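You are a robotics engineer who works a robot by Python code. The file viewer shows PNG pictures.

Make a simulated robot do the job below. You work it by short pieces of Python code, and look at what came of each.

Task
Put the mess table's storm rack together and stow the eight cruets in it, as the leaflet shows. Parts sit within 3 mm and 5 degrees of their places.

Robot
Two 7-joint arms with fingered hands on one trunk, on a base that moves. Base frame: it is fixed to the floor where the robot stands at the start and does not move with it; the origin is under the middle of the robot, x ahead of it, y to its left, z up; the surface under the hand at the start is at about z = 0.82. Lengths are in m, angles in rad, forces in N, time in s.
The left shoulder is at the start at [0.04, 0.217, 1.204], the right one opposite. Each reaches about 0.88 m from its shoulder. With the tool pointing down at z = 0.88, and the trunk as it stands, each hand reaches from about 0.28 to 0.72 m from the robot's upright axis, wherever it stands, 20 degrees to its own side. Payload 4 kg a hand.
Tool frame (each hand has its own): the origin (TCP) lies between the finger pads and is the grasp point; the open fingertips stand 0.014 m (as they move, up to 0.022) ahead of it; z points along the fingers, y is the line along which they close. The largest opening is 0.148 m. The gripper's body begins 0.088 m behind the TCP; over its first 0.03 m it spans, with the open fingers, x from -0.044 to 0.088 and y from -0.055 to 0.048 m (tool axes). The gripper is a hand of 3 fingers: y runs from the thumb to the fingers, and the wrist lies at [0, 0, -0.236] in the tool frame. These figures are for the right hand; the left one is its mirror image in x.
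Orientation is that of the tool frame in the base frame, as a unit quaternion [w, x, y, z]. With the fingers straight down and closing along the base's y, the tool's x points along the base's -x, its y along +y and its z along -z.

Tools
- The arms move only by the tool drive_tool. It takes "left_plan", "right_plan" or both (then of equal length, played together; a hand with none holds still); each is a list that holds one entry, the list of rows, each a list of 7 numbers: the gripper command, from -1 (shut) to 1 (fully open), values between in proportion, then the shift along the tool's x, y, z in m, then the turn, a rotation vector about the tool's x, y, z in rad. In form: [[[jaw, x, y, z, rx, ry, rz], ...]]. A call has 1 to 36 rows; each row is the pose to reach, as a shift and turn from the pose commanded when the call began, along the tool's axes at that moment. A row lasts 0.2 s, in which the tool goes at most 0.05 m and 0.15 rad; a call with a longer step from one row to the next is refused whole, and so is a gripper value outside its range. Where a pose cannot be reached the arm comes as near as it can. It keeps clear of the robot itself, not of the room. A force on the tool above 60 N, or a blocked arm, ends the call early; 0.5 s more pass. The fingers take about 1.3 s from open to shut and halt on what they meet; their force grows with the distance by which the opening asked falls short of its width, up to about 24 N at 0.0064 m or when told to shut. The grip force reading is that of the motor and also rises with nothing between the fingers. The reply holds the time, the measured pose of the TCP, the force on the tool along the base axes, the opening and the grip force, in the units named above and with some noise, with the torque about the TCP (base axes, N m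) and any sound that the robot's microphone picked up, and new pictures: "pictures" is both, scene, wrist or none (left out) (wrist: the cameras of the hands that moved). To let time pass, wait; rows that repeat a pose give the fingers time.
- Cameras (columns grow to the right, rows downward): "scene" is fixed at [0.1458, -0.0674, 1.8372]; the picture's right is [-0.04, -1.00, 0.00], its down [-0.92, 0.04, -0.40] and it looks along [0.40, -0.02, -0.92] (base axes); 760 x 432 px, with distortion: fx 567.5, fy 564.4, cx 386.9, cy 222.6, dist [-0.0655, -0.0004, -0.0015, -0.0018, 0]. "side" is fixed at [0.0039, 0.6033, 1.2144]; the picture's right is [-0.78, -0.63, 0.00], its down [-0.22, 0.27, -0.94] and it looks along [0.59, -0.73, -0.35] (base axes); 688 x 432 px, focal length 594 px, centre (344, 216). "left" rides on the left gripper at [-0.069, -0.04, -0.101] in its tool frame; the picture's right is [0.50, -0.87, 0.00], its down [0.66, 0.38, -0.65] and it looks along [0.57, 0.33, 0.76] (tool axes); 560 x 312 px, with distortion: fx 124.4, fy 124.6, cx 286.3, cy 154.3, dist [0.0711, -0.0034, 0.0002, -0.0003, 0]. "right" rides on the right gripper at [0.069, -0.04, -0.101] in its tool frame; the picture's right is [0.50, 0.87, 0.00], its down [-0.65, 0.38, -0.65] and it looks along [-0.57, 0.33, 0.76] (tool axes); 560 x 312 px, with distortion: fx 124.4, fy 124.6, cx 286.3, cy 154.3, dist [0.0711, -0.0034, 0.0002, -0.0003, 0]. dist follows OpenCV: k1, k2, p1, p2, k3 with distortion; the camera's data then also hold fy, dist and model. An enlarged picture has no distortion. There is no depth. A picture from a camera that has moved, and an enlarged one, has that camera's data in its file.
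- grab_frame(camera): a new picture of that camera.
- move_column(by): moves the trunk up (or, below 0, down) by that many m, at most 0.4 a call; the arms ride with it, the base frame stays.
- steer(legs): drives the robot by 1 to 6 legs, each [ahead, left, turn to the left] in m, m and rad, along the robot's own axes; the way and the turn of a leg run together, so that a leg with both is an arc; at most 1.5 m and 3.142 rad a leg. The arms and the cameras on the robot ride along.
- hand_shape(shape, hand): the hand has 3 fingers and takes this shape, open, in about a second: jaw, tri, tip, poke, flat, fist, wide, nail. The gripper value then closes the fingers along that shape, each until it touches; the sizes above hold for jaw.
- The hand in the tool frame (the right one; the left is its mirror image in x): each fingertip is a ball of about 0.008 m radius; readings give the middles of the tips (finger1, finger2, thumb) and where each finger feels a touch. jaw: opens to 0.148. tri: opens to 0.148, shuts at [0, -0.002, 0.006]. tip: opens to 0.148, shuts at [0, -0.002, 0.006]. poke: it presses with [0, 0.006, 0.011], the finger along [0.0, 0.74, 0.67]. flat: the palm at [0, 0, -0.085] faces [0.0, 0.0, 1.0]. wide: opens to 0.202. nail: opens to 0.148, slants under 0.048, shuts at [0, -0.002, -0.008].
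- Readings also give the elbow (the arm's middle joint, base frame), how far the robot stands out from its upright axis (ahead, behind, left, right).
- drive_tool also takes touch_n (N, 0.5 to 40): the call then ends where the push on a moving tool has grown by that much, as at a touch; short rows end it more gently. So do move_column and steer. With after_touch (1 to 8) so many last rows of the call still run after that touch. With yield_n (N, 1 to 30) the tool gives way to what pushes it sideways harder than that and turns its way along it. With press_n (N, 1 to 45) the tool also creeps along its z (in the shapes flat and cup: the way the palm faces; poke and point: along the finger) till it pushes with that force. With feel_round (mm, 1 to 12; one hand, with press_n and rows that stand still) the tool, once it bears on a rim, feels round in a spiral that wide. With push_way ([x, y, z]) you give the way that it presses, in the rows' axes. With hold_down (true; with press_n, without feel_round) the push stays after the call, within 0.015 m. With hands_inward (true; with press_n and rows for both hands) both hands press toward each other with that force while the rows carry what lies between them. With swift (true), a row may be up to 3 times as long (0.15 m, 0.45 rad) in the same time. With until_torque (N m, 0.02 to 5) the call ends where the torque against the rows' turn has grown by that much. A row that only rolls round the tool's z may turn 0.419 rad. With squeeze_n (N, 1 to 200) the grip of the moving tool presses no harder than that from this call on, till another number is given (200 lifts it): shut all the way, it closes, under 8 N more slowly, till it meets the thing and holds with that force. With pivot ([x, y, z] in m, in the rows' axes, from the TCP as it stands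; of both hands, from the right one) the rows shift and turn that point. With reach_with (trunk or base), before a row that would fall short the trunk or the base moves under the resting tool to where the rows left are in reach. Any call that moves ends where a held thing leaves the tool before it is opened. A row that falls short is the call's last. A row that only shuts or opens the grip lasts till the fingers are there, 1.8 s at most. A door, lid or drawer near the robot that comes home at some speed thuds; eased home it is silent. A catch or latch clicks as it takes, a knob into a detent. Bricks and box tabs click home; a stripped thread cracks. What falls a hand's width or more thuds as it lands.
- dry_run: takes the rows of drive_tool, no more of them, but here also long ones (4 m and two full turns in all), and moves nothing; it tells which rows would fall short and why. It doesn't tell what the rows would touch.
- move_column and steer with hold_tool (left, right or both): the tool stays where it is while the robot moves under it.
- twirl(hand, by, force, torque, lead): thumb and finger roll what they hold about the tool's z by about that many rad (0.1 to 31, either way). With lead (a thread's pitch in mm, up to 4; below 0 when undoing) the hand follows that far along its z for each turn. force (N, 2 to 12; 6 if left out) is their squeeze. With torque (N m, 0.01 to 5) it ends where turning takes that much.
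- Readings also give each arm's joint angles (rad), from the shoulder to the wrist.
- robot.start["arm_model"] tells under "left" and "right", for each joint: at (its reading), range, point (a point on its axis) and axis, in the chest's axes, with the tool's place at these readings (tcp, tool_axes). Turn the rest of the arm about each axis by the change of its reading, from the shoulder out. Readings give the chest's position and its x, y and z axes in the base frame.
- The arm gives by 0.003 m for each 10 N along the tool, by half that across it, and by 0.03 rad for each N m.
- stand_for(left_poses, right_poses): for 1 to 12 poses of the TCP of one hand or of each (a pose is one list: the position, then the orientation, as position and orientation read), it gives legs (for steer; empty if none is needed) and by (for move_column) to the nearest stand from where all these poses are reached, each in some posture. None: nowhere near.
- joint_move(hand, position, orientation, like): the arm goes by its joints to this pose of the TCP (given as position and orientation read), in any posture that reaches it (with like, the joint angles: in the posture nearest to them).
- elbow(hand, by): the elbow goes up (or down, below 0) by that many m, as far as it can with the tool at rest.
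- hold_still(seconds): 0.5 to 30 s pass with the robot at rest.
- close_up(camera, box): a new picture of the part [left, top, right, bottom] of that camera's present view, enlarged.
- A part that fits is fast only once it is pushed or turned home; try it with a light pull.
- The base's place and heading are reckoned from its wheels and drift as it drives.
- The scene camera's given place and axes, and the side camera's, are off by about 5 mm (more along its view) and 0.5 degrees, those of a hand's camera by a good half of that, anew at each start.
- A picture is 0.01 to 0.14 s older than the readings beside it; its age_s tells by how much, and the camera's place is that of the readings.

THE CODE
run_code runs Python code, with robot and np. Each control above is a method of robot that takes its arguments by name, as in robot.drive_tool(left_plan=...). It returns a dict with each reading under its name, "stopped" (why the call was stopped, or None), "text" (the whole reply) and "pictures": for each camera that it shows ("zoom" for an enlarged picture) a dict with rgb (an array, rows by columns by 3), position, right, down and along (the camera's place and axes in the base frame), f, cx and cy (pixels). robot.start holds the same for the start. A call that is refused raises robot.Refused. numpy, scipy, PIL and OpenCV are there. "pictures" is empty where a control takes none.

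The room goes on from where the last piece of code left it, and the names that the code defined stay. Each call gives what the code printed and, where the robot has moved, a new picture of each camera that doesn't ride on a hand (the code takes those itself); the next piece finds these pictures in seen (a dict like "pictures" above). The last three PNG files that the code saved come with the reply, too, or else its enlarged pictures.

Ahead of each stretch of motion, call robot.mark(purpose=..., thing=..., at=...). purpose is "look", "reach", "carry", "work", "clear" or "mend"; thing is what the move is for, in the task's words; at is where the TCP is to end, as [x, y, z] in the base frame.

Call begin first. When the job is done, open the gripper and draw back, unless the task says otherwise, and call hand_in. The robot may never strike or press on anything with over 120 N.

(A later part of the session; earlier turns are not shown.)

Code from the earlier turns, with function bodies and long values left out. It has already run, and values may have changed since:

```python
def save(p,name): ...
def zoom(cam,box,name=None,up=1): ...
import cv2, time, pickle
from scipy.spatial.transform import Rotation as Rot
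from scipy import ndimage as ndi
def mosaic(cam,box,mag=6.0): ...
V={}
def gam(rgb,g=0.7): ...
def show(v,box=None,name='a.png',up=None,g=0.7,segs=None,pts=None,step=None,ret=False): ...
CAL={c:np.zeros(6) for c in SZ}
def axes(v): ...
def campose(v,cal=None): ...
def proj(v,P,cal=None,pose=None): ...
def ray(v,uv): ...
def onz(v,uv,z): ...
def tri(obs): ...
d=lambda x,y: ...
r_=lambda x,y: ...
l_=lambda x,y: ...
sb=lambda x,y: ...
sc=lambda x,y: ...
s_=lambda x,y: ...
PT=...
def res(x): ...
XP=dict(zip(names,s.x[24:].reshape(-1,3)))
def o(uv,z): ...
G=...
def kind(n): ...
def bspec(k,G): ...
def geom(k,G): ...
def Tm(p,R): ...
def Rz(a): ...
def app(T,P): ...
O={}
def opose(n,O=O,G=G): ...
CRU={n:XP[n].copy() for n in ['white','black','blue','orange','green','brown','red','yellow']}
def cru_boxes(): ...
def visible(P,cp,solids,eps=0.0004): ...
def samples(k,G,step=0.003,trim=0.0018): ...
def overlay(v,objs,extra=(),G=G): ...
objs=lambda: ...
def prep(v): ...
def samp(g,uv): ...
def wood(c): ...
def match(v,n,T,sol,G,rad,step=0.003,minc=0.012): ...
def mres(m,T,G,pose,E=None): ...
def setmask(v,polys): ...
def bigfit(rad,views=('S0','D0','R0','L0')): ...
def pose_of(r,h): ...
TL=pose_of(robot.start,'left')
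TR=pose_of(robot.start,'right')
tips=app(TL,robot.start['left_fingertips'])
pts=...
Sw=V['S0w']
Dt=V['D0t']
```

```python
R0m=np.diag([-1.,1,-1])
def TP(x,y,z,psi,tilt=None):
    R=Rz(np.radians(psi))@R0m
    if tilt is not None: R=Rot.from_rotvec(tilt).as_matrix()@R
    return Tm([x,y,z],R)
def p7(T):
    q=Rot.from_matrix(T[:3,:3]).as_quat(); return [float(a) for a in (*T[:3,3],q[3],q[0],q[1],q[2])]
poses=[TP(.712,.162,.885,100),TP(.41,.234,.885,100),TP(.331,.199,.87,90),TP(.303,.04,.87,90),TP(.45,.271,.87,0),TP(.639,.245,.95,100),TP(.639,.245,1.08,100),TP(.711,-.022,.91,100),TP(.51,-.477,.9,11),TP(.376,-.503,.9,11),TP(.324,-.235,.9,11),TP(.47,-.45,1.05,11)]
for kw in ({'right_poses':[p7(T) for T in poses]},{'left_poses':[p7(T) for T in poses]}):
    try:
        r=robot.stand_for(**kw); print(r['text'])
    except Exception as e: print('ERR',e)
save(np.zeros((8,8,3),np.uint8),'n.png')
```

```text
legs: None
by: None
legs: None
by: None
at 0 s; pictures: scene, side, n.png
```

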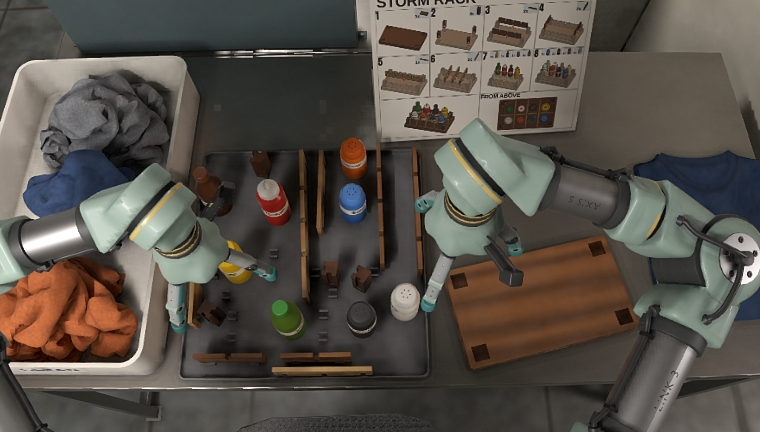

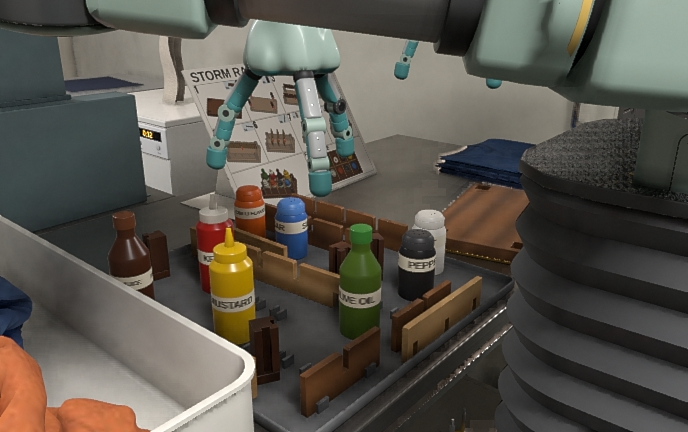

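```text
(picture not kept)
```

```python
AM=robot.start['arm_model']
def fk(h,q,full=False):
    m=AM[h]; T=np.eye(4); pts=[];axs=[]
    for i in range(7):
        a=np.array(m['axis'][i]);a/=np.linalg.norm(a);p=np.array(m['point'][i])
        pts.append(app(T,p));axs.append(T[:3,:3]@a)
        R=Rot.from_rotvec(a*(q[i]-m['at'][i])).as_matrix(); T=T@Tm(p-R@p,R)
    A=np.array(m['tool_axes']).T; u,_,vt=np.linalg.svd(A)
    Tt=T@Tm(m['tcp'],u@vt)
    return (Tt,np.array(pts),np.array(axs)) if full else Tt
def chest(r): return Tm(r['chest position'],np.array(r['chest axes']).T)
print(chest(robot.start)@fk('right',robot.start['right_joint angles']))
def rows_from(T0,Ts,g):
    out=[]
    if np.isscalar(g): g=[g]*len(Ts)
    for T,gg in zip(Ts,g):
        D=np.linalg.inv(T0)@T; out.append([float(gg),*map(float,D[:3,3]),*map(float,Rot.from_matrix(D[:3,:3]).as_rotvec())])
    return out
def stT(s): return Tm([s[0],s[1],0],Rz(np.radians(s[2])))
def dry(h,Ts,T0=None):
    T0=T0 if T0 is not None else (TR if h=='right' else TL)
    r=robot.dry_run(**{h+'_plan':[rows_from(T0,Ts,0)]}); return r['text']
st=(0.02,0.15,20); W=np.linalg.inv(stT(st))
for T in [TP(.712,.162,.885,100),TP(.303,.04,.87,90),TP(.376,-.503,.9,11),TP(.324,-.235,.9,11),TP(.51,-.477,.9,11)]:
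    Tq=W@T; Tu=Tq.copy(); Tu[2,3]=1.05
    print(Tq[:3,3],dry('right',[Tu,Tq]))
```

```text
[[-1.      0.0003  0.0023  0.4148]
 [ 0.0003  1.     -0.0008 -0.1715]
 [-0.0023 -0.0008 -1.      1.1148]
 [ 0.      0.      0.      1.    ]]
[ 0.6544 -0.2254  0.885 ] every row is in reach
right fingertips at the last pose, as now bent (base frame): [[0.601, -0.288, 0.881], [0.625, -0.148, 0.881], [0.734, -0.24, 0.881]]
[ 0.2283 -0.2002  0.87  ] right hand would fall short: row 1, 2 (row 1: joint 4 at its end (1 is at the shoulder); short by 0.065 m and 0.384 rad; the last pose is in reach with the trunk moved by 0.1 m; with reach_with the robot looks for a place from which the rows are in reach)
right fingertips at the last pose, as now bent (base frame): [[0.165, -0.253, 0.865], [0.213, -0.12, 0.865], [0.305, -0.228, 0.865]]
[ 0.1112 -0.7354  0.9   ] every row is in reach
right fingertips at the last pose, as now bent (base frame): [[0.047, -0.684, 0.895], [0.187, -0.706, 0.895], [0.098, -0.817, 0.895]]
[ 0.154  -0.4658  0.9   ] every row is in reach
right fingertips at the last pose, as now bent (base frame): [[0.089, -0.414, 0.895], [0.23, -0.437, 0.895], [0.14, -0.547, 0.895]]
[ 0.246  -0.7568  0.9   ] every row is in reach
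right fingertips at the last pose, as now bent (base frame): [[0.181, -0.705, 0.895], [0.322, -0.728, 0.895], [0.232, -0.838, 0.895]]
at 0 s; pictures: scene, side
```

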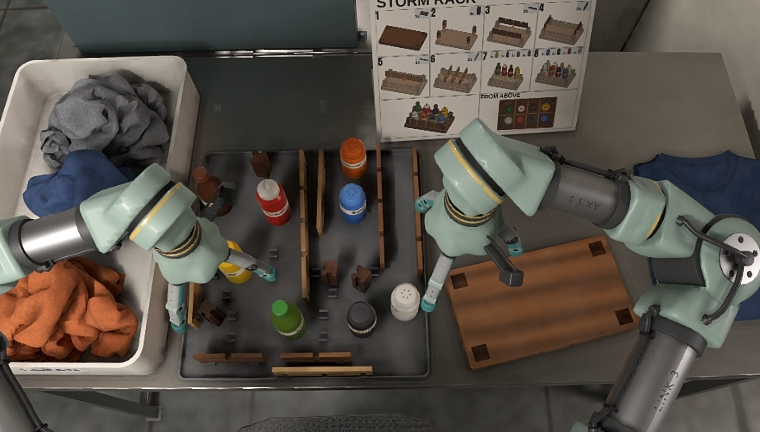

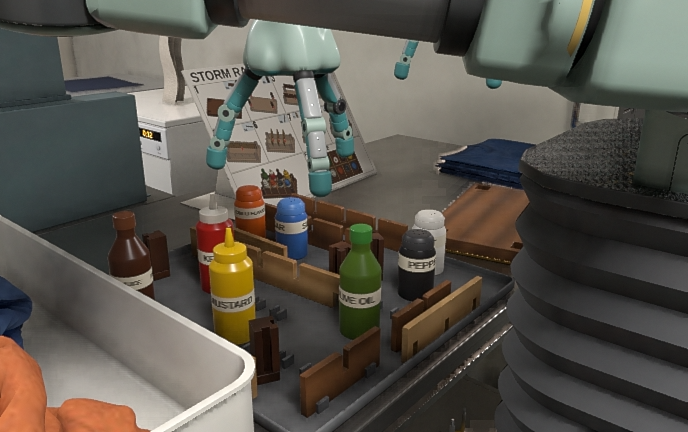

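```python
PROF={'shaker':[(0,.024),(.066,.024),(.072,.0215),(.087,.0215),(.092,.018)],'bottle':[(0,.025),(.085,.025),(.112,.011),(.122,.011),(.123,.0125),(.137,.0125)],'squeeze':[(0,.025),(.096,.025),(.104,.018),(.118,.018),(.121,.006),(.14,.003)]}
CK={'white':'shaker','black':'shaker','blue':'shaker','orange':'shaker','green':'bottle','brown':'bottle','red':'squeeze','yellow':'squeeze'}
def cru_segs(v,n,base):
    p,A=campose(v); c=np.array(base); dd=c-p; dd[2]=0; s=np.cross(dd,[0,0,1.]); s/=np.linalg.norm(s); pr=PROF[CK[n]]; segs=[]
    for z,r in pr:
        a=np.linspace(0,2*np.pi,41); uv=proj(v,c+np.c_[r*np.cos(a),r*np.sin(a),z+0*a]); segs+=[(uv[i],uv[i+1]) for i in range(0,40,2)]
    for sg in(-1,1):
        uv=proj(v,[c+s*sg*r+[0,0,z] for z,r in pr]); segs+=[(uv[i],uv[i+1]) for i in range(len(uv)-1)]
    return segs
CB={n:np.array([c[0],c[1],G['z0']]) for n,c in CRU.items()}
segs=sum([cru_segs(V['D0'],n,CB[n]) for n in CB],[])
show(V['D0'],box=[50,300,2200,1320],segs=segs,name='a.png',up=0.85)
for u in [(530,505),(530,440),(380,487)]: print(onz(V['L0w'],np.array(u)/1.3,0.0),onz(V['L0w'],np.array(u)/1.3,0.85))
```

```text
a.png origin 50 300 up 0.85
[-0.9927  2.1766  0.    ] [0.0941 0.6769 0.85  ]
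[-0.4313  1.5985  0.    ] [0.2429 0.5237 0.85  ]
[-0.2935  2.8733  0.    ] [0.2794 0.8616 0.85  ]
at 0 s; pictures: a.png
```

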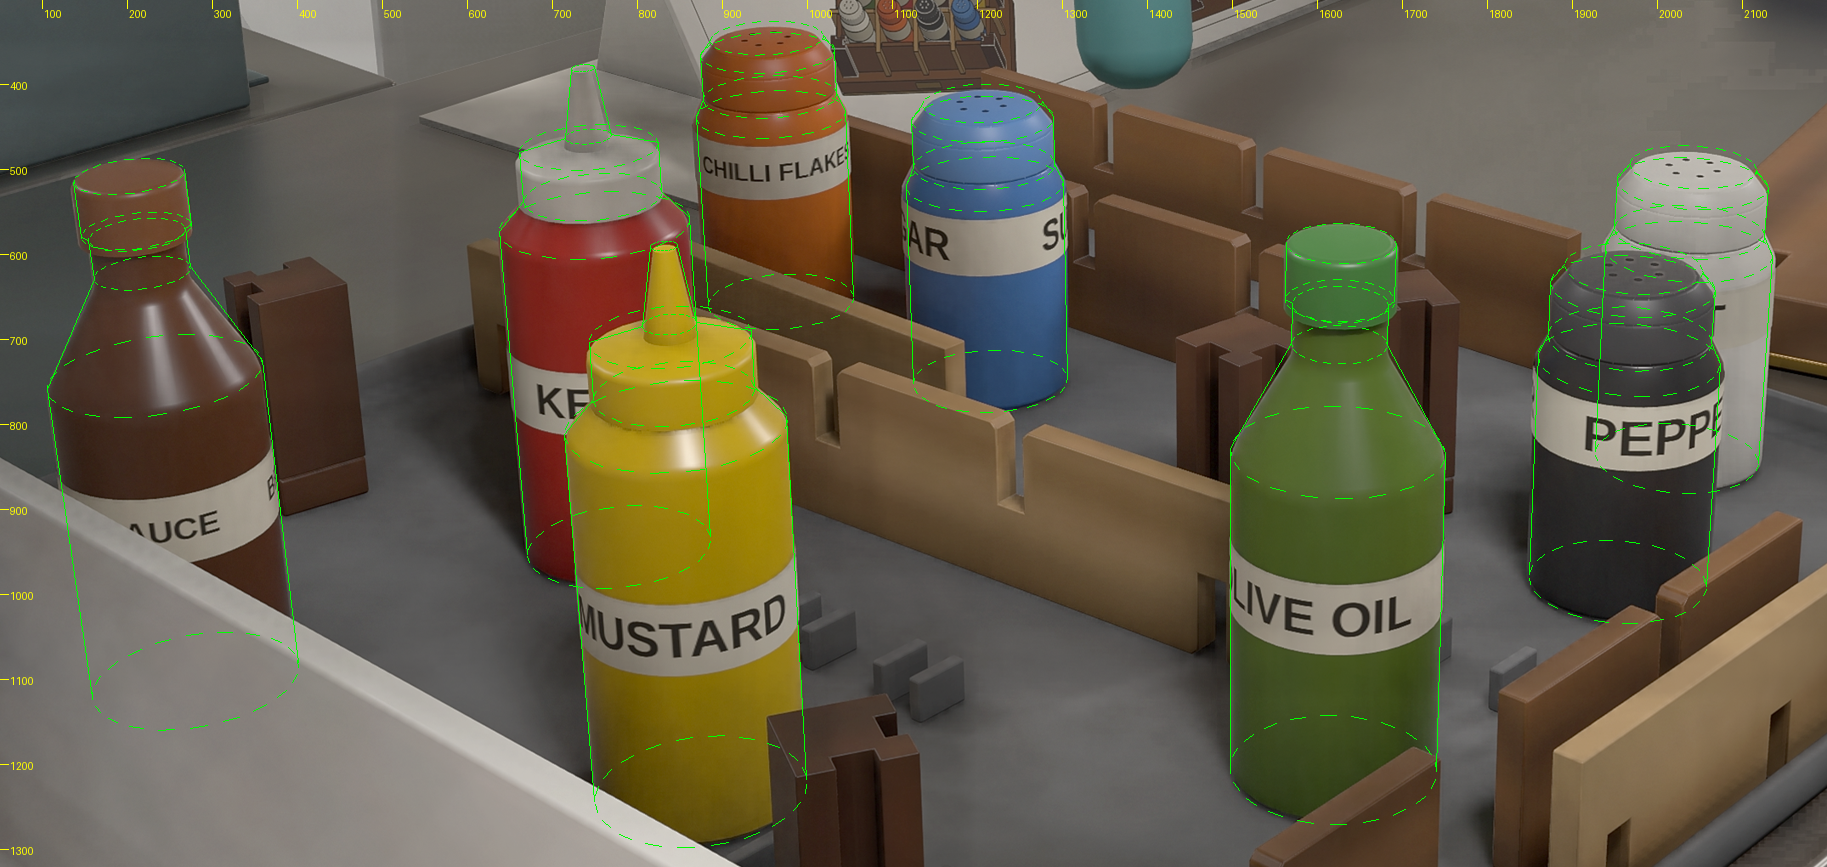

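```python
FD=np.array([[0.866,0.5],[-0.866,0.5],[0,-1.]])
def tipz(r): return 0.014-0.008*((r-0.045)/0.037)**2
def hand_spheres(w):
    r=w/2+0.008; S_=[]
    for dd in FD:
        zt_=tipz(r); rm=0.033+0.72*(r-0.033)+0.004; ch=[(r,zt_,.0095),(r+max(0,(0.03-r)*0.2),zt_-0.018,.0105),(rm,-0.038,.0115),(0.033,-0.088,.012)]
        for a,b in zip(ch[:-1],ch[1:]):
            for t in np.linspace(0,1,5):
                q=np.array(a)*(1-t)+np.array(b)*t; S_.append([dd[0]*q[0],dd[1]*q[0],q[1],q[2]])
    for z in(-0.1,-0.12):
        for a in np.arange(12)*np.pi/6: S_.append([0.036*np.cos(a),0.036*np.sin(a),z,0.016])
        S_.append([0,0,z,0.016])
    S_+=[[0.076,-0.044,-0.11,0.021],[0.058,-0.034,-0.118,0.014],[0,0,-0.17,0.055],[0,0,-0.23,0.08]]
    return np.array(S_)
def d_box(P,T,Bx):
    a=app(np.linalg.inv(T),P); best=np.full(len(P),9.)
    for b in Bx:
        q=np.maximum(b[0]-a,a-b[1]); best=np.minimum(best,np.linalg.norm(np.maximum(q,0),axis=1)+np.minimum(q.max(1),0))
    return best
def d_cru(P,n,c):
    pr=np.array(PROF[CK[n]]); zz=np.linspace(0,pr[-1,0],70); rr=np.interp(zz,pr[:,0],pr[:,1])
    rho=np.linalg.norm(P[:,:2]-c[:2],axis=1)[:,None]; h=(P[:,2]-c[2])[:,None]
    return np.sqrt(np.maximum(rho-rr,0)**2+(h-zz)**2).min(1)
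W_={n:opose(n) for n in O}     # present poses of wooden parts
FIX={'basket':(Tm([0.6,0.309,0.82],Rz(-0.029)),np.array([[(-0.3,0.006,0),(0.29,0.4,0.12)]])),'leaflet':(Tm([0.775,-0.076,0.82],Rz(0.029)@Rot.from_euler('y',0.52).as_matrix()),np.array([[(0,-0.42,0),(0.01,0.0,0.32)]]))}
def clear(Sp,skip=(),top=3):
    P,rad=Sp[:,:3],Sp[:,3]; out={}
    for n,T in W_.items():
        if n not in skip: out[n]=(d_box(P,T,geom(kind(n),G)[1])-rad).min()
    for n,(T,Bx) in FIX.items(): out[n]=(d_box(P,T,Bx)-rad).min()
    for n,c in CB.items():
        if n not in skip: out[n]=(d_cru(P,n,c)-rad).min()
    return [(n,round(float(v)*1000,1)) for n,v in sorted(out.items(),key=lambda x:x[1])[:top]]
def hs(T,w):
    Sp=hand_spheres(w); return np.c_[app(T,Sp[:,:3]),Sp[:,3]]
def yawof(T): return np.degrees(np.arctan2(T[1,0],T[0,0]))
def grasp_post(n,k,depth=0.014):
    T=W_[n]; Tg=TP(T[0,3],T[1,3],G['z0']+G['PH']-depth+tipz(0.024),yawof(T)+90*k); Tg[:3,3]+=Tg[:3,1]*0.003; return Tg
def grasp_board(n,flip,off=0,depth=0.014):
    T=W_[n]; c=app(T,[off,0,0]); Tg=TP(c[0],c[1],c[2]+G['H']-depth+tipz(0.017),yawof(T)+180*flip); Tg[:3,3]+=Tg[:3,1]*0.0045; return Tg
for n in('P1','P2','P3','P4'):
    for k in range(4):
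        Tg=grasp_post(n,k); print(n,k,round((yawof(W_[n])+90*k)%360),clear(hs(Tg,0.046),[n]))
gone=['P1','P2','P3','P4']
for n,offs in (('LR1',[0]),('LR2',[0,-0.034,-0.068]),('E1',[0]),('E2',[0]),('SP',[0,-0.034]),('D1',[-0.034,0.034]),('D2',[-.034,.034]),('D3',[-.034,.034])):
    for off in offs:
        for fl in(0,1): print(n,off,fl,clear(hs(grasp_board(n,fl,off),0.034),gone+[n]))
    gone.append(n)
```

```text
P1 0 151 [('D3', -2.3), ('yellow', 24.4), ('E1', 32.0)]
P1 1 241 [('D3', 7.9), ('basket', 35.3), ('E1', 39.7)]
P1 2 331 [('D3', -6.7), ('yellow', 29.2), ('basket', 41.9)]
P1 3 61 [('D3', -6.9), ('yellow', 28.2), ('E1', 35.5)]
P2 0 81 [('P3', 4.6), ('SP', 4.9), ('black', 37.1)]
P2 1 171 [('SP', 7.4), ('P3', 16.2), ('black', 35.4)]
P2 2 261 [('SP', 12.3), ('P3', 12.4), ('green', 38.5)]
P2 3 351 [('P3', 3.9), ('SP', 11.3), ('green', 42.4)]
P3 0 57 [('P2', 0.9), ('LR2', 9.5), ('black', 13.5)]
P3 1 147 [('LR2', 3.5), ('P2', 7.3), ('black', 8.4)]
P3 2 237 [('LR2', 14.4), ('P2', 18.3), ('black', 20.3)]
P3 3 327 [('P2', 6.8), ('LR2', 25.5), ('white', 25.8)]
P4 0 348 [('red', 14.7), ('brown', 38.9), ('SP', 40.8)]
P4 1 78 [('red', 35.3), ('brown', 41.5), ('SP', 46.4)]
P4 2 168 [('red', 30.1), ('SP', 43.6), ('brown', 53.2)]
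P4 3 258 [('brown', 29.0), ('SP', 37.4), ('red', 40.8)]
LR1 0 0 [('LR2', 37.7), ('blue', 65.3), ('orange', 93.9)]
LR1 0 1 [('LR2', 33.5), ('blue', 61.4), ('orange', 70.5)]
LR2 0 0 [('blue', 4.2), ('orange', 40.9), ('D2', 82.3)]
LR2 0 1 [('blue', -7.8), ('orange', 39.8), ('D2', 77.8)]
LR2 -0.034 0 [('blue', -1.6), ('orange', 72.3), ('white', 72.4)]
LR2 -0.034 1 [('blue', 6.2), ('orange', 49.7), ('D2', 78.3)]
LR2 -0.068 0 [('blue', 16.0), ('white', 50.1), ('D2', 83.5)]
LR2 -0.068 1 [('blue', 35.1), ('white', 71.4), ('orange', 71.6)]
E1 0 0 [('green', 4.9), ('D1', 44.3), ('E2', 58.6)]
E1 0 1 [('basket', 39.7), ('green', 48.5), ('D3', 49.1)]
E2 0 0 [('D1', -7.5), ('green', 16.5), ('black', 39.8)]
E2 0 1 [('D1', -11.4), ('green', 8.3), ('black', 32.7)]
SP 0 0 [('D2', -5.5), ('red', -4.2), ('blue', 40.3)]
SP 0 1 [('D2', -2.0), ('red', 6.2), ('blue', 41.2)]
SP -0.034 0 [('D2', 5.0), ('red', 15.5), ('blue', 58.0)]
SP -0.034 1 [('red', -4.1), ('D2', -2.4), ('blue', 48.9)]
D1 -0.034 0 [('black', 34.2), ('green', 65.6), ('white', 68.6)]
D1 -0.034 1 [('black', 32.4), ('green', 55.5), ('white', 92.2)]
D1 0.034 0 [('green', 26.0), ('black', 48.8), ('white', 103.4)]
D1 0.034 1 [('green', 20.6), ('black', 64.8), ('white', 143.5)]
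D2 -0.034 0 [('blue', 3.7), ('red', 19.7), ('orange', 68.1)]
D2 -0.034 1 [('blue', 15.8), ('red', 20.2), ('orange', 51.2)]
D2 0.034 0 [('orange', 15.7), ('red', 39.3), ('blue', 40.1)]
D2 0.034 1 [('orange', 11.0), ('blue', 26.0), ('red', 47.7)]
D3 -0.034 0 [('basket', 11.8), ('yellow', 33.4), ('green', 103.0)]
D3 -0.034 1 [('basket', 9.9), ('yellow', 23.8), ('brown', 108.2)]
D3 0.034 0 [('yellow', 10.2), ('basket', 10.8), ('brown', 72.2)]
D3 0.034 1 [('basket', 6.1), ('yellow', 13.7), ('brown', 56.4)]
at 0 s; pictures: none, as the robot has not moved
```

```python
def interp(Ta,Tb,t):
    return Tm(Ta[:3,3]*(1-t)+Tb[:3,3]*t,Rot.from_rotvec(Rot.from_matrix(Tb[:3,:3]@Ta[:3,:3].T).as_rotvec()*t).as_matrix()@Ta[:3,:3])
def drystand(st,lift,x,y,z,psi,zh=1.05):
    Wm=np.linalg.inv(stT(st)); Tq=Wm@TP(x,y,z-lift,psi); pr=psi-st[2]; p=Tq[:3,3]; n=int(abs(pr)//60)+1
    Ts=[TP(0.45,-0.2,1.05,pr*(i+1)/n) for i in range(n)]+[TP(p[0]*.5+.225,p[1]*.5-.1,zh-lift,pr),TP(p[0],p[1],zh-lift,pr),Tq]
    return np.round(p,3),len(Ts),dry('right',Ts).split('\n')[0][:230]
for st in [(0.015,0.16,18),(-0.02,0.15,15)]:
    print(st)
    for nm,lift,a in [('P4',0,(.712,.162,.887,78,1.0)),('P1',0,(.41,.234,.887,241)),('FR',0,(.51,-.477,.9,191)),('NL',0,(.324,-.235,.9,101)),('NR',0,(.376,-.503,.9,191)),('E1',.08,(.331,.2,.866,270,1.0)),('E2',.08,(.328,.049,.866,270,1.0)),('D1',.08,(.303,.072,.866,90,0.95)),('D1',.08,(.303,.072,.866,270,0.95)),('D3',.08,(.44,.27,.866,180)),('brown',.08,(.639,.245,.965,150,1.1)),('orange',.08,(.711,-.022,.915,150,1.05))]:
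        print('  ',nm,*drystand(st,lift,*a))
```

```text
(0.015, 0.16, 18)
   P4 [ 0.664 -0.213  0.887] 5 every row is in reach
   P1 [ 0.399 -0.052  0.887] 7 right hand would fall short: row 4, 5, 6, 7 (row 4: joint 5, 6, 7 at its end (1 is at the shoulder); short by 0.001 m and 0.89 rad; another posture of the arm reaches the last pose; with reach_with the robot looks for a place from
   FR [ 0.274 -0.759  0.9  ] 6 every row is in reach
   NL [ 0.172 -0.471  0.9  ] 5 every row is in reach
   NR [ 0.138 -0.742  0.9  ] 6 every row is in reach
   E1 [ 0.313 -0.06   0.786] 8 right hand would fall short: row 4, 5, 6, 7, 8 (row 4: joint 5, 6, 7 at its end (1 is at the shoulder); short by 0.001 m and 1.257 rad; another posture of the arm reaches the last pose; with reach_with the robot looks for a place 
   E2 [ 0.263 -0.202  0.786] 8 right hand would fall short: row 4, 5, 6, 7, 8 (row 4: joint 5, 6, 7 at its end (1 is at the shoulder); short by 0.001 m and 1.257 rad; another posture of the arm reaches the last pose; with reach_with the robot looks for a place 
   D1 [ 0.247 -0.173  0.786] 5 right hand would fall short: row 4, 5 (row 4: joint 4 at its end (1 is at the shoulder); short by 0.045 m and 0.0 rad; another posture of the arm reaches the last pose; with reach_with the robot looks for a place from which the ro
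   D1 [ 0.247 -0.173  0.786] 8 right hand would fall short: row 4, 5, 6, 7, 8 (row 4: joint 5, 6, 7 at its end (1 is at the shoulder); short by 0.001 m and 1.257 rad; the last pose is in reach with the trunk moved by -0.35 m; with reach_with the robot looks for
   D3 [ 0.438 -0.027  0.786] 6 every row is in reach
   brown [ 0.62  -0.112  0.885] 6 every row is in reach
   orange [ 0.606 -0.388  0.835] 6 every row is in reach
(-0.02, 0.15, 15)
   P4 [ 0.71  -0.178  0.887] 5 right hand would fall short: row 4, 5 (row 4: the arm is stretched; short by 0.026 m and 0.0 rad; no clear posture reaches the last pose from here; it does with the base 0.1 m ahead and 0.0 to the left; it does with the tool turne
   P1 [ 0.437 -0.03   0.887] 7 right hand would fall short: row 4, 5, 6, 7 (row 4: joint 5, 6, 7 at its end (1 is at the shoulder); short by 0.001 m and 0.838 rad; another posture of the arm reaches the last pose; with reach_with the robot looks for a place fro
   FR [ 0.35  -0.743  0.9  ] 6 every row is in reach
   NL [ 0.233 -0.461  0.9  ] 5 every row is in reach
   NR [ 0.213 -0.733  0.9  ] 6 every row is in reach
   E1 [ 0.352 -0.043  0.786] 8 right hand would fall short: row 4, 5, 6, 7, 8 (row 4: joint 5, 6, 7 at its end (1 is at the shoulder); short by 0.002 m and 1.222 rad; another posture of the arm reaches the last pose; with reach_with the robot looks for a place 
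   E2 [ 0.31  -0.188  0.786] 8 right hand would fall short: row 4, 5, 6, 7, 8 (row 4: joint 5, 6, 7 at its end (1 is at the shoulder); short by 0.002 m and 1.222 rad; another posture of the arm reaches the last pose; with reach_with the robot looks for a place 
   D1 [ 0.292 -0.159  0.786] 5 every row is in reach
   D1 [ 0.292 -0.159  0.786] 8 right hand would fall short: row 4, 5, 6, 7, 8 (row 4: joint 5, 6, 7 at its end (1 is at the shoulder); short by 0.002 m and 1.222 rad; another posture of the arm reaches the last pose; with reach_with the robot looks for a place 
   D3 [ 0.475 -0.003  0.786] 6 every row is in reach
   brown [ 0.661 -0.079  0.885] 6 every row is in reach
   orange [ 0.662 -0.355  0.835] 6 right hand would fall short: row 6 (row 6: the arm is stretched; short by 0.008 m and 0.0 rad; the last pose is in reach with the trunk moved by -0.05 m; with reach_with the robot looks for a place from which the rows are in reach
at 0 s; pictures: scene, side
```

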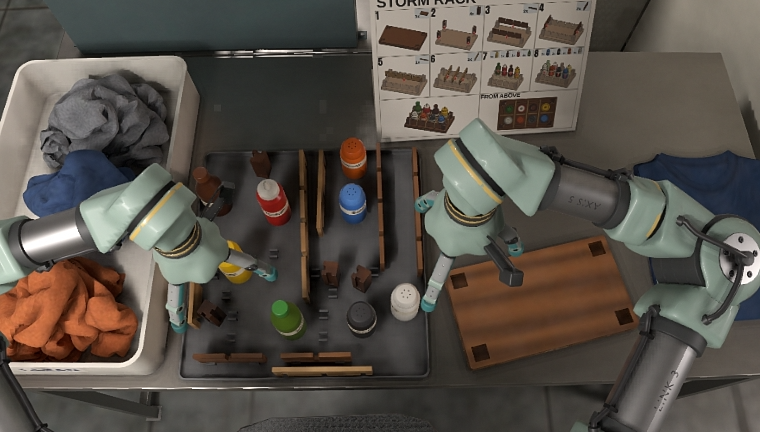

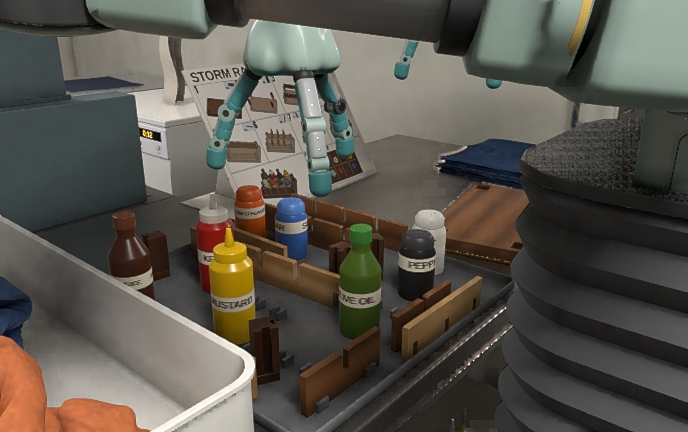

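```python
def rows_from(T0,Ts,g):
    out=[];prev=np.zeros(3)
    if np.isscalar(g): g=[g]*len(Ts)
    for T,gg in zip(Ts,g):
        D=np.linalg.inv(T0)@T; rv=Rot.from_matrix(D[:3,:3]).as_rotvec(); a=np.linalg.norm(rv)
        if a>1.5:
            alt=rv*(a-2*np.pi)/a
            if np.linalg.norm(alt-prev)<np.linalg.norm(rv-prev): rv=alt
        prev=rv; out.append([float(gg),*map(float,D[:3,3]),*map(float,rv)])
    return out
for st in [(0.015,0.16,18),(-0.02,0.15,15)]:
    print(st)
    for nm,lift,a in [('P1',0,(.41,.234,.887,241)),('P3',0,(.464,-.03,.887,237)),('P2',0,(.476,.02,.887,261)),('FL',0,(.458,-.21,.9,281)),('E1',.08,(.331,.2,.866,270,1.0)),('E2',.08,(.328,.049,.866,270,1.0)),('E2',0,(.328,.049,.866,270,1.0)),('D1',.08,(.303,.072,.866,270,0.95))]:
        print('  ',nm,*drystand(st,lift,*a))
print(TR, robot.start['right_joint angles'])
```

```text
(0.015, 0.16, 18)
   P1 [ 0.399 -0.052  0.887] 7 every row is in reach
   P3 [ 0.368 -0.319  0.887] 7 every row is in reach
   P2 [ 0.395 -0.276  0.887] 8 every row is in reach
   FL [ 0.307 -0.489  0.9  ] 8 right hand would fall short: row 7, 8 (row 7: joint 3, 7 at its end (1 is at the shoulder); short by 0.068 m and 0.0 rad; another posture of the arm reaches the last pose; with reach_with the robot looks for a place from which the
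   E1 [ 0.313 -0.06   0.786] 8 every row is in reach
   E2 [ 0.263 -0.202  0.786] 8 right hand would fall short: row 7, 8 (row 7: joint 4 at its end (1 is at the shoulder); short by 0.042 m and 0.0 rad; another posture of the arm reaches the last pose; with reach_with the robot looks for a place from which the ro
   E2 [ 0.263 -0.202  0.866] 8 right hand would fall short: row 7, 8 (row 7: joint 4 at its end (1 is at the shoulder); short by 0.045 m and 0.0 rad; the last pose is in reach with the trunk moved by 0.05 m; with reach_with the robot looks for a place from whic
   D1 [ 0.247 -0.173  0.786] 8 right hand would fall short: row 7, 8 (row 7: joint 4 at its end (1 is at the shoulder); short by 0.044 m and 0.0 rad; the last pose is in reach with the trunk moved by -0.35 m; with reach_with the robot looks for a place from whi
(-0.02, 0.15, 15)
   P1 [ 0.437 -0.03   0.887] 7 every row is in reach
   P3 [ 0.421 -0.299  0.887] 7 every row is in reach
   P2 [ 0.445 -0.254  0.887] 8 every row is in reach
   FL [ 0.369 -0.471  0.9  ] 8 right hand would fall short: row 7, 8 (row 7: joint 3, 7 at its end (1 is at the shoulder); short by 0.051 m and 0.0 rad; another posture of the arm reaches the last pose; with reach_with the robot looks for a place from which the
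   E1 [ 0.352 -0.043  0.786] 8 every row is in reach
   E2 [ 0.31  -0.188  0.786] 8 every row is in reach
   E2 [ 0.31  -0.188  0.866] 8 every row is in reach
   D1 [ 0.292 -0.159  0.786] 8 every row is in reach
[[-1.      0.     -0.002   0.4189]
 [ 0.      1.      0.     -0.1703]
 [ 0.002   0.     -1.      1.113 ]
 [ 0.      0.      0.      1.    ]] [1.761, 0.686, -1.318, 2.004, -2.136, 2.332, 2.086]
at 0 s; pictures: scene, side
```

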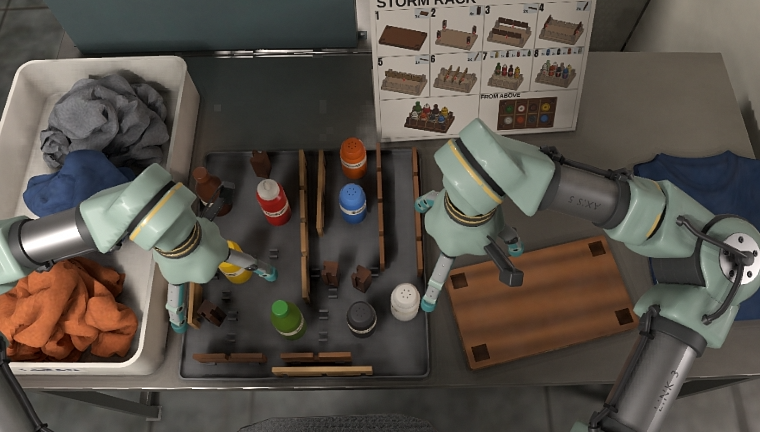

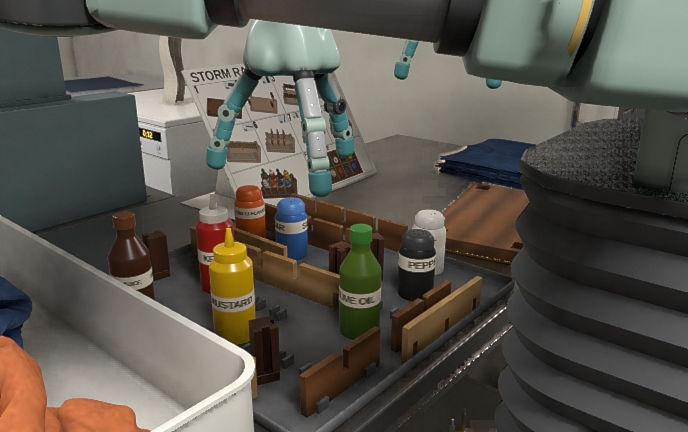

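```python
pickle.dump(dict(G=G,O=O,CAL=CAL,CRU=CRU),open('fit0.pkl','wb'))
robot.mark(purpose='reach',thing='corner post',at=[0.437,0.098,1.113])
r=robot.steer(legs=[[0.0084,0.1507,float(np.radians(15.5))]])
print(r['text']); last=r
print({k:v for k,v in r['pictures']['scene'].items() if k!='rgb'})
```

```text
time: 2.2
left_position: [0.3435, 0.4255, 1.054]
left_orientation: [-0.001, -0.135, 0.991, 0.001]
left_ft_force: [0.2, 0.4, 0.7]
left_ft_torque: [0.02, 0.0, -0.01]
left_grip_width: 0.148
left_gripper_force: 0.1
left_shape: jaw
left_fingertips: [[-0.0713, 0.041, 0.0061], [0.0706, 0.0415, 0.0062], [-0.0005, -0.082, 0.0058]]
left_joint angles: [1.7, 0.737, -1.433, 2.084, -2.112, 2.129, -0.935]
left_elbow: [0.1846, 0.6545, 1.2446]
right_position: [0.4383, 0.0908, 1.1136]
right_orientation: [0.0, -0.135, 0.991, 0.0]
right_ft_force: [0.3, 0.2, -0.7]
right_ft_torque: [0.02, 0.02, 0.01]
right_grip_width: 0.1479
right_gripper_force: 0.2
right_shape: jaw
right_fingertips: [[0.0708, 0.0413, 0.0058], [-0.0714, 0.0411, 0.0059], [-0.0004, -0.0814, 0.0065]]
right_joint angles: [1.761, 0.686, -1.318, 2.004, -2.136, 2.332, 2.086]
right_elbow: [0.4238, -0.1757, 1.2692]
trunk travel left (down, up): [-0.375, 0.131]
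robot x, y, heading: [-0.0136, 0.1445, 0.276]
stands out: [0.511, 0.276, 0.506, 0.496]
chest position: [-0.0056, 0.1448, 1.2041]
chest axes: [[0.9632, 0.2689, -0.0043], [-0.2689, 0.9632, 0.0007], [0.0044, 0.0005, 1.0]]
{'position': array([ 0.1458, -0.0674,  1.8372]), 'right': array([-0.04  , -0.9992,  0.    ]), 'down': array([-0.9168,  0.0367, -0.3978]), 'along': array([ 0.3974, -0.0159, -0.9175]), 'f': 567.5, 'cx': 386.9, 'cy': 222.6, 'fy': 564.4, 'dist': array([-0.0655, -0.0004, -0.0015, -0.0018,  0.    ]), 'model': 'radial', 'age_s': 0.1}
at 2 s; pictures: scene, side
```

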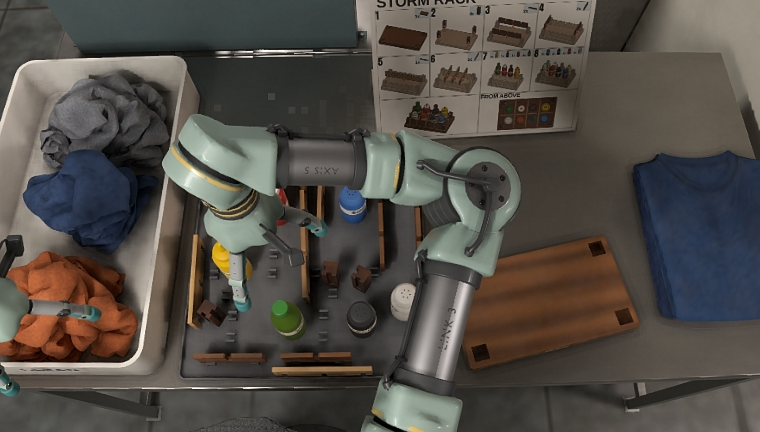

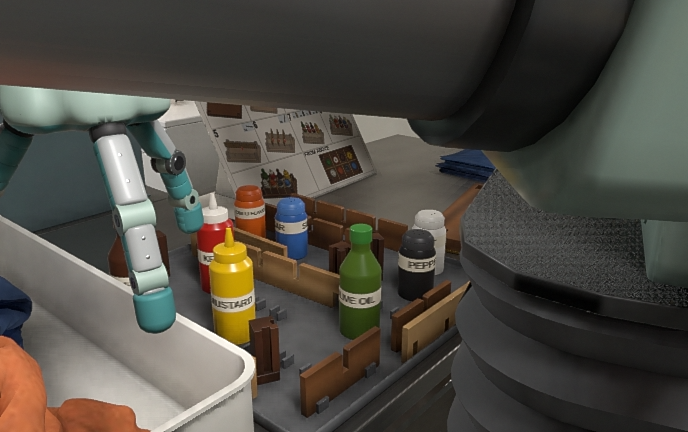

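```python
V['R1']=mosaic('right',[100,0,460,200])
v=V['R1']; print(v['position'],v['right'],v['along'])
Tr=pose_of(last,'right'); print(np.linalg.inv(Tr)@Tm(v['position'],axes(v))); print(np.linalg.inv(TR)@Tm(V['R0']['position'],axes(V['R0'])))
show(v,segs=overlay(v,W_,cru_boxes()),name='a.png',up=0.85)
```

```text
[0.3808 0.0341 1.2148] [-0.7142  0.6999  0.0008] [ 0.4565  0.4667 -0.7574]
[[ 0.501  -0.6558 -0.5647  0.0706]
 [ 0.8654  0.379   0.3276 -0.0393]
 [-0.0008 -0.6529  0.7575 -0.1012]
 [ 0.      0.      0.      1.    ]]
[[ 0.4993 -0.6545 -0.5677  0.0687]
 [ 0.8664  0.3778  0.3265 -0.0407]
 [ 0.0008 -0.6549  0.7557 -0.1014]
 [ 0.      0.      0.      1.    ]]
a.png origin 0 0 up 0.85
at 2 s; pictures: a.png
```

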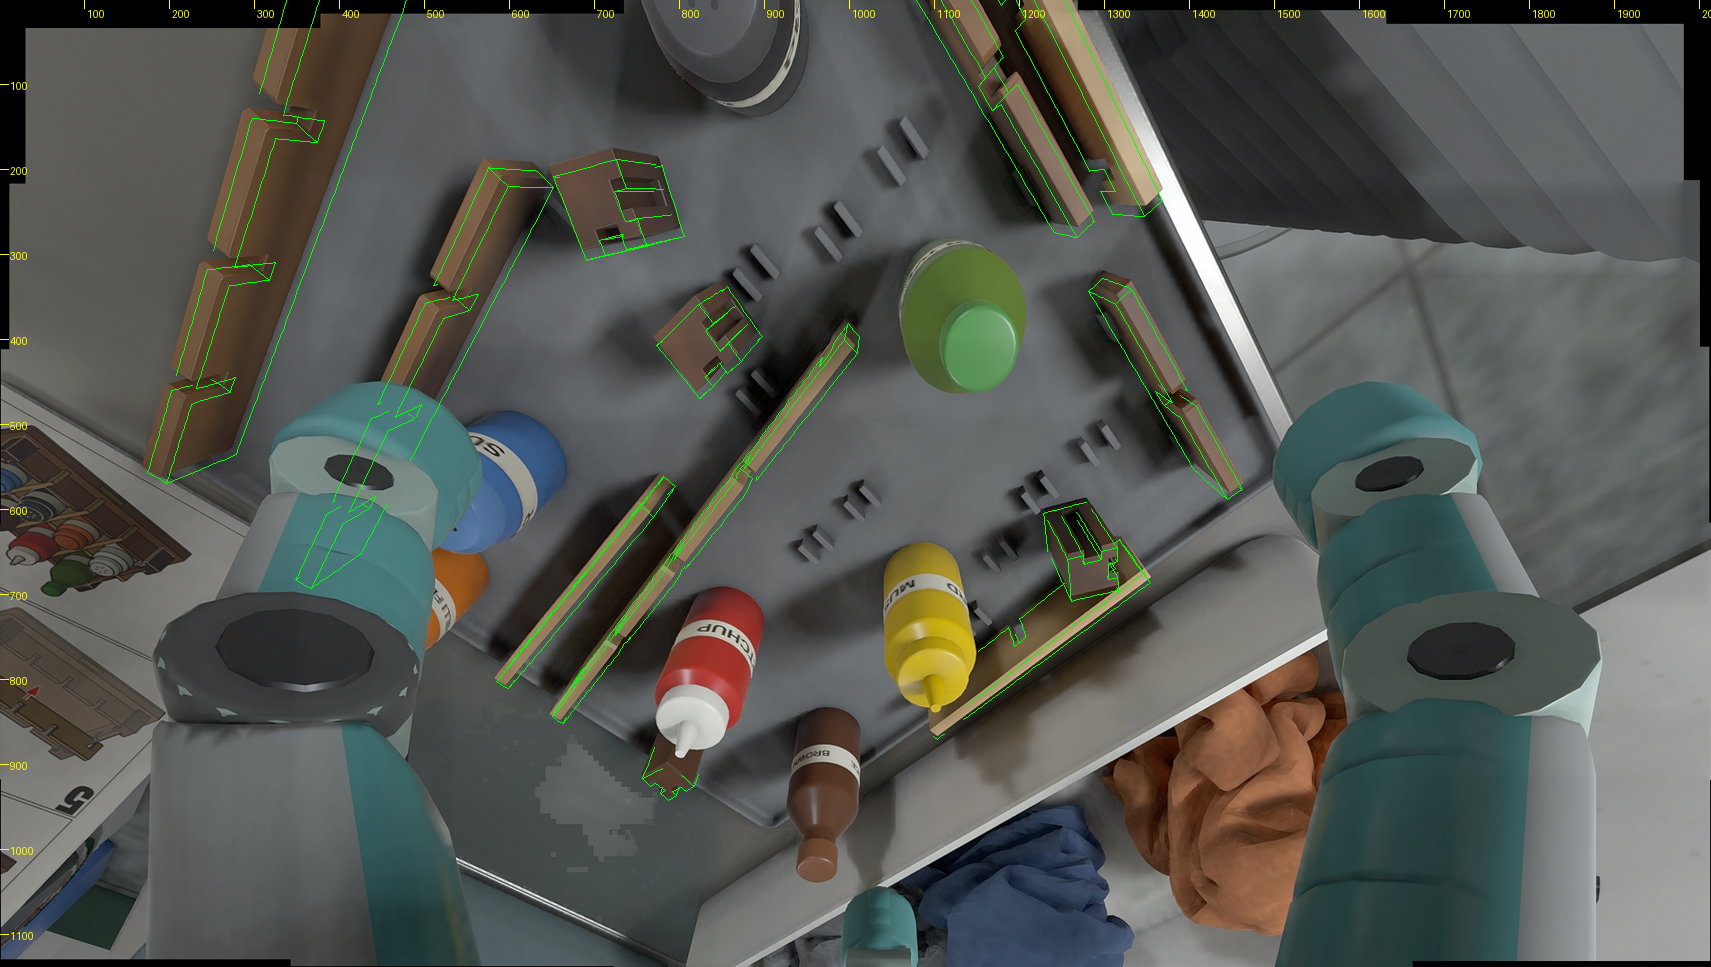

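```python
def w2g(w): return float(np.clip(w/0.074-1,-1,1))
def T2s(T,ref):
    """pose -> [x,y,z,psi(deg, unwrapped near ref),tilt x,tilt y]"""
    zz=T[:3,2]; ax=np.cross([0,0,-1.],zz); s=np.linalg.norm(ax); tilt=ax*(np.arcsin(s)/s) if s>1e-9 else np.zeros(3)
    Rr=Rot.from_rotvec(-tilt).as_matrix()@T[:3,:3]@R0m.T; psi=np.degrees(np.arctan2(Rr[1,0],Rr[0,0]))
    psi+=360*np.round((ref-psi)/360); return np.array([*T[:3,3],psi,tilt[0],tilt[1]])
def s2T(s): return TP(s[0],s[1],s[2],s[3],[s[4],s[5],0])
def mkpath(S_,vmax=0.044,amax=0.14,blend=0.02,ramp=1.5,slow=None):
    """S_: rows of [x,y,z,psi,tx,ty,width]; rounded polyline, eased, as 0.2 s rows. slow=(dist,v): last dist at v per row"""
    S_=np.array(S_,float); D=np.diff(S_,axis=0)
    c=np.maximum.reduce([np.linalg.norm(D[:,:3],axis=1)/vmax,np.sqrt(np.radians(D[:,3])**2+D[:,4]**2+D[:,5]**2)/amax,np.abs(D[:,6])/0.022])+1e-6
    u=np.r_[0,np.cumsum(c)]; N=600; uu=np.linspace(0,u[-1],N); Q=np.stack([np.interp(uu,u,S_[:,k]) for k in range(7)],1)
    if len(S_)>2 and blend>0:
        sg=min(blend/vmax/u[-1]*N,N/8); pad=int(4*sg)+1
        Qp=np.vstack([2*Q[0]-Q[pad:0:-1],Q,2*Q[-1]-Q[-2:-pad-2:-1]]); Q=ndi.gaussian_filter1d(Qp,sg,axis=0)[pad:-pad]; Q[0]=S_[0];Q[-1]=S_[-1]
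    D=np.diff(Q,axis=0); dl=np.linalg.norm(D[:,:3],axis=1)
    c=np.maximum.reduce([dl/vmax,np.sqrt(np.radians(D[:,3])**2+D[:,4]**2+D[:,5]**2)/amax,np.abs(D[:,6])/0.022])+1e-9
    u=np.cumsum(c)-c/2; tot=c.sum(); sp=np.minimum(1,np.sqrt(2*np.minimum(u,tot-u)/ramp)+0.02); dt=c/sp
    if slow is not None:
        rem=np.cumsum(dl[::-1])[::-1]; dt=np.where(rem<slow[0],np.maximum(dt,dl/slow[1]),dt)
    tt=np.r_[0,np.cumsum(dt)]; n=max(1,int(np.ceil(tt[-1]))); ti=np.linspace(0,tt[-1],n+1)[1:]
    return np.stack([np.interp(ti,tt,Q[:,k]) for k in range(7)],1)
class St: pass
st=St(); st.cmd=T2s(pose_of(last,'right'),15); st.w=0.148; st.held=None; st.log=[]
def part_spheres(n,T):
    if n in CK:
        pr=np.array(PROF[CK[n]]); out=[]
        for z in np.linspace(0.003,pr[-1,0]-.003,14):
            r=np.interp(z,pr[:,0],pr[:,1])-0.003
            out+=[[r*np.cos(a),r*np.sin(a),z] for a in np.arange(16)*np.pi/8]
        return np.c_[app(T,out),np.full(len(out),0.003)]
    E,_=geom(kind(n),G); P=np.vstack([np.linspace(a,b,max(2,int(np.linalg.norm(b-a)/0.006))) for a,b in E]); return np.c_[app(T,P),np.zeros(len(P))]
def check(rows,skip=(),pskip=()):
    allr=np.vstack([np.r_[st.cmd,st.w],rows]); worst={};wp={}
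    for a,b in zip(allr[:-1],allr[1:]):
        for t in (0.5,1):
            s=a*(1-t)+b*t; T=s2T(s); sk=list(skip)+([st.held[0]] if st.held else [])
            for n,dd in clear(hs(T,max(s[6],st.minw if st.held else 0)),sk): worst[n]=min(worst.get(n,999),dd)
            if st.held:
                for n,dd in clear(part_spheres(st.held[0],T@st.held[1]),sk+list(pskip)): wp[n]=min(wp.get(n,999),dd)
    f=lambda w:sorted(w.items(),key=lambda x:x[1])[:3]
    return f(worst),f(wp)
def brief(r):
    T=pose_of(r,'right'); s=T2s(T,st.cmd[3])
    print('t',r['time'],'pos',np.round(s[:3],4),'psi %.2f'%s[3],'err mm',np.round((s[:3]-st.cmd[:3])*1000,1),'F',r['right_ft_force'],'M',r['right_ft_torque'],'w',r['right_grip_width'],'gf',r['right_gripper_force'],'| stop:',r['stopped'])
    known=('time','left_','right_position','right_orientation','right_ft_force:','right_ft_torque','right_grip','right_shape','right_fingertips','right_joint','right_elbow','trunk','robot x','stands','chest')
    ex=[l for l in r['text'].split('\n') if not l.startswith(known)]
    if ex: print('   ',' / '.join(ex))
def run(rows,dryrun=True,**kw):
    global last
    rows=np.atleast_2d(rows); assert len(rows)<=36,len(rows)
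    plan=rows_from(s2T(st.cmd),[s2T(s) for s in rows],[w2g(s[6]) for s in rows])
    if dryrun:
        t=robot.dry_run(right_plan=[plan])['text']
        if not t.startswith('every row is in reach'): raise RuntimeError(t)
    r=robot.drive_tool(right_plan=[plan],**kw); last=r; st.w=rows[-1][6]
    if r['stopped'] is None: st.cmd=rows[-1][:6].copy()
    else: st.cmd=T2s(pose_of(r,'right'),st.cmd[3]); print('STOPPED')
    st.log.append((st.cmd.copy(),{k:v for k,v in r.items() if k!='pictures'})); brief(r); return r
def wp(T,w,ref=None,dz=0):
    s=T2s(T,st.cmd[3] if ref is None else ref); s[2]+=dz; return np.r_[s,w]
def here(w=None,dz=0):
    s=np.r_[st.cmd,st.w if w is None else w]; s[2]+=dz; return s
def plan(wps,skip=(),pskip=(),**kw):
    rows=mkpath([here()]+list(wps),**kw); print(len(rows),'rows; clearance hand/part',*check(rows,skip,pskip)); return rows
Tg=grasp_post('P2',0); a=wp(Tg,0.046,dz=0.05); b=wp(Tg,0.06,dz=0.12); b[3]-=15
rows=plan([b,a])
robot.mark(purpose='reach',thing='corner post',at=Tg[:3,3].tolist())
r=run(rows); print(r['right_fingertips'],r['right_joint angles'],r['chest position'])
```

```text
10 rows; clearance hand/part [('P3', 28.1), ('P2', 28.2), ('black', 43.2)] []
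t 5.4 pos [0.4713 0.0243 0.9375] psi 81.08 err mm [-2.2  1.5  1.2] F [-0.3, 0.0, 0.2] M [0.02, 0.02, 0.0] w 0.0449 gf 0.1 | stop: None
    right joints allow a turn about the tool's z of: [2.443, -4.189]
[[0.026, 0.015, 0.0058], [-0.0266, 0.0149, 0.006], [0.0007, -0.0307, 0.0063]] [1.515, 0.908, -1.593, 2.058, -2.218, 1.845, 0.997] [-0.0057, 0.1451, 1.2041]
at 5 s; pictures: scene, side
```

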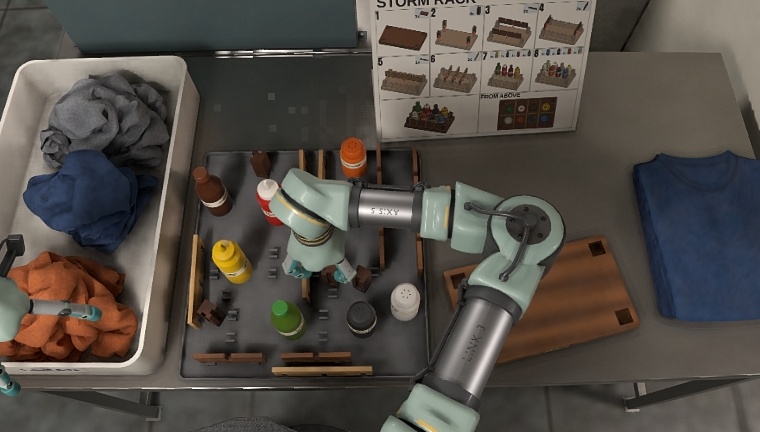

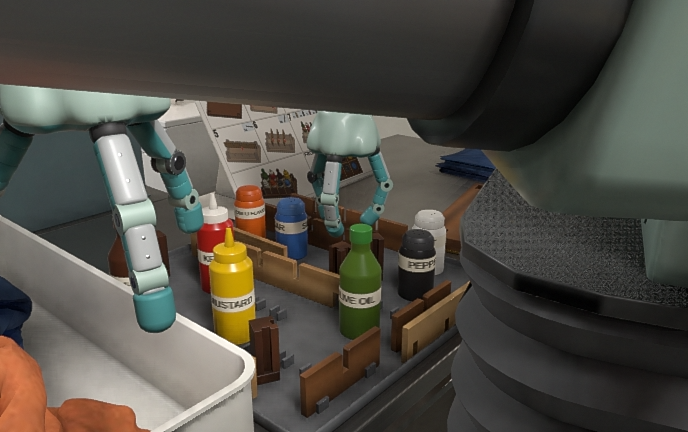

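```python
V['R2']=mosaic('right',[100,0,460,200]); V['D2']=mosaic('side',[280,100,410,260]); V['S2']=mosaic('scene',[265,190,385,310])
T2=pose_of(last,'right'); v=V['R2']; print(np.linalg.inv(T2)@Tm(v['position'],axes(v)))
tips=app(T2,last['right_fingertips'])
show(v,segs=overlay(v,W_,cru_boxes()),name='a.png',up=0.8)
show(V['D2'],pts=[(*proj(V['D2'],p),i) for i,p in enumerate(tips)],name='b.png',up=1.1)
show(V['S2'],pts=[(*proj(V['S2'],p),i) for i,p in enumerate(tips)],name='c.png',up=1.2)
```

```text
[[ 0.4989 -0.6548 -0.5677  0.0704]
 [ 0.8666  0.379   0.3244 -0.0384]
 [ 0.0028 -0.6539  0.7566 -0.1008]
 [ 0.      0.      0.      1.    ]]
a.png origin 0 0 up 0.8
b.png origin 0 0 up 1.1
c.png origin 0 0 up 1.2
at 5 s; pictures: a.png, b.png, c.png
```

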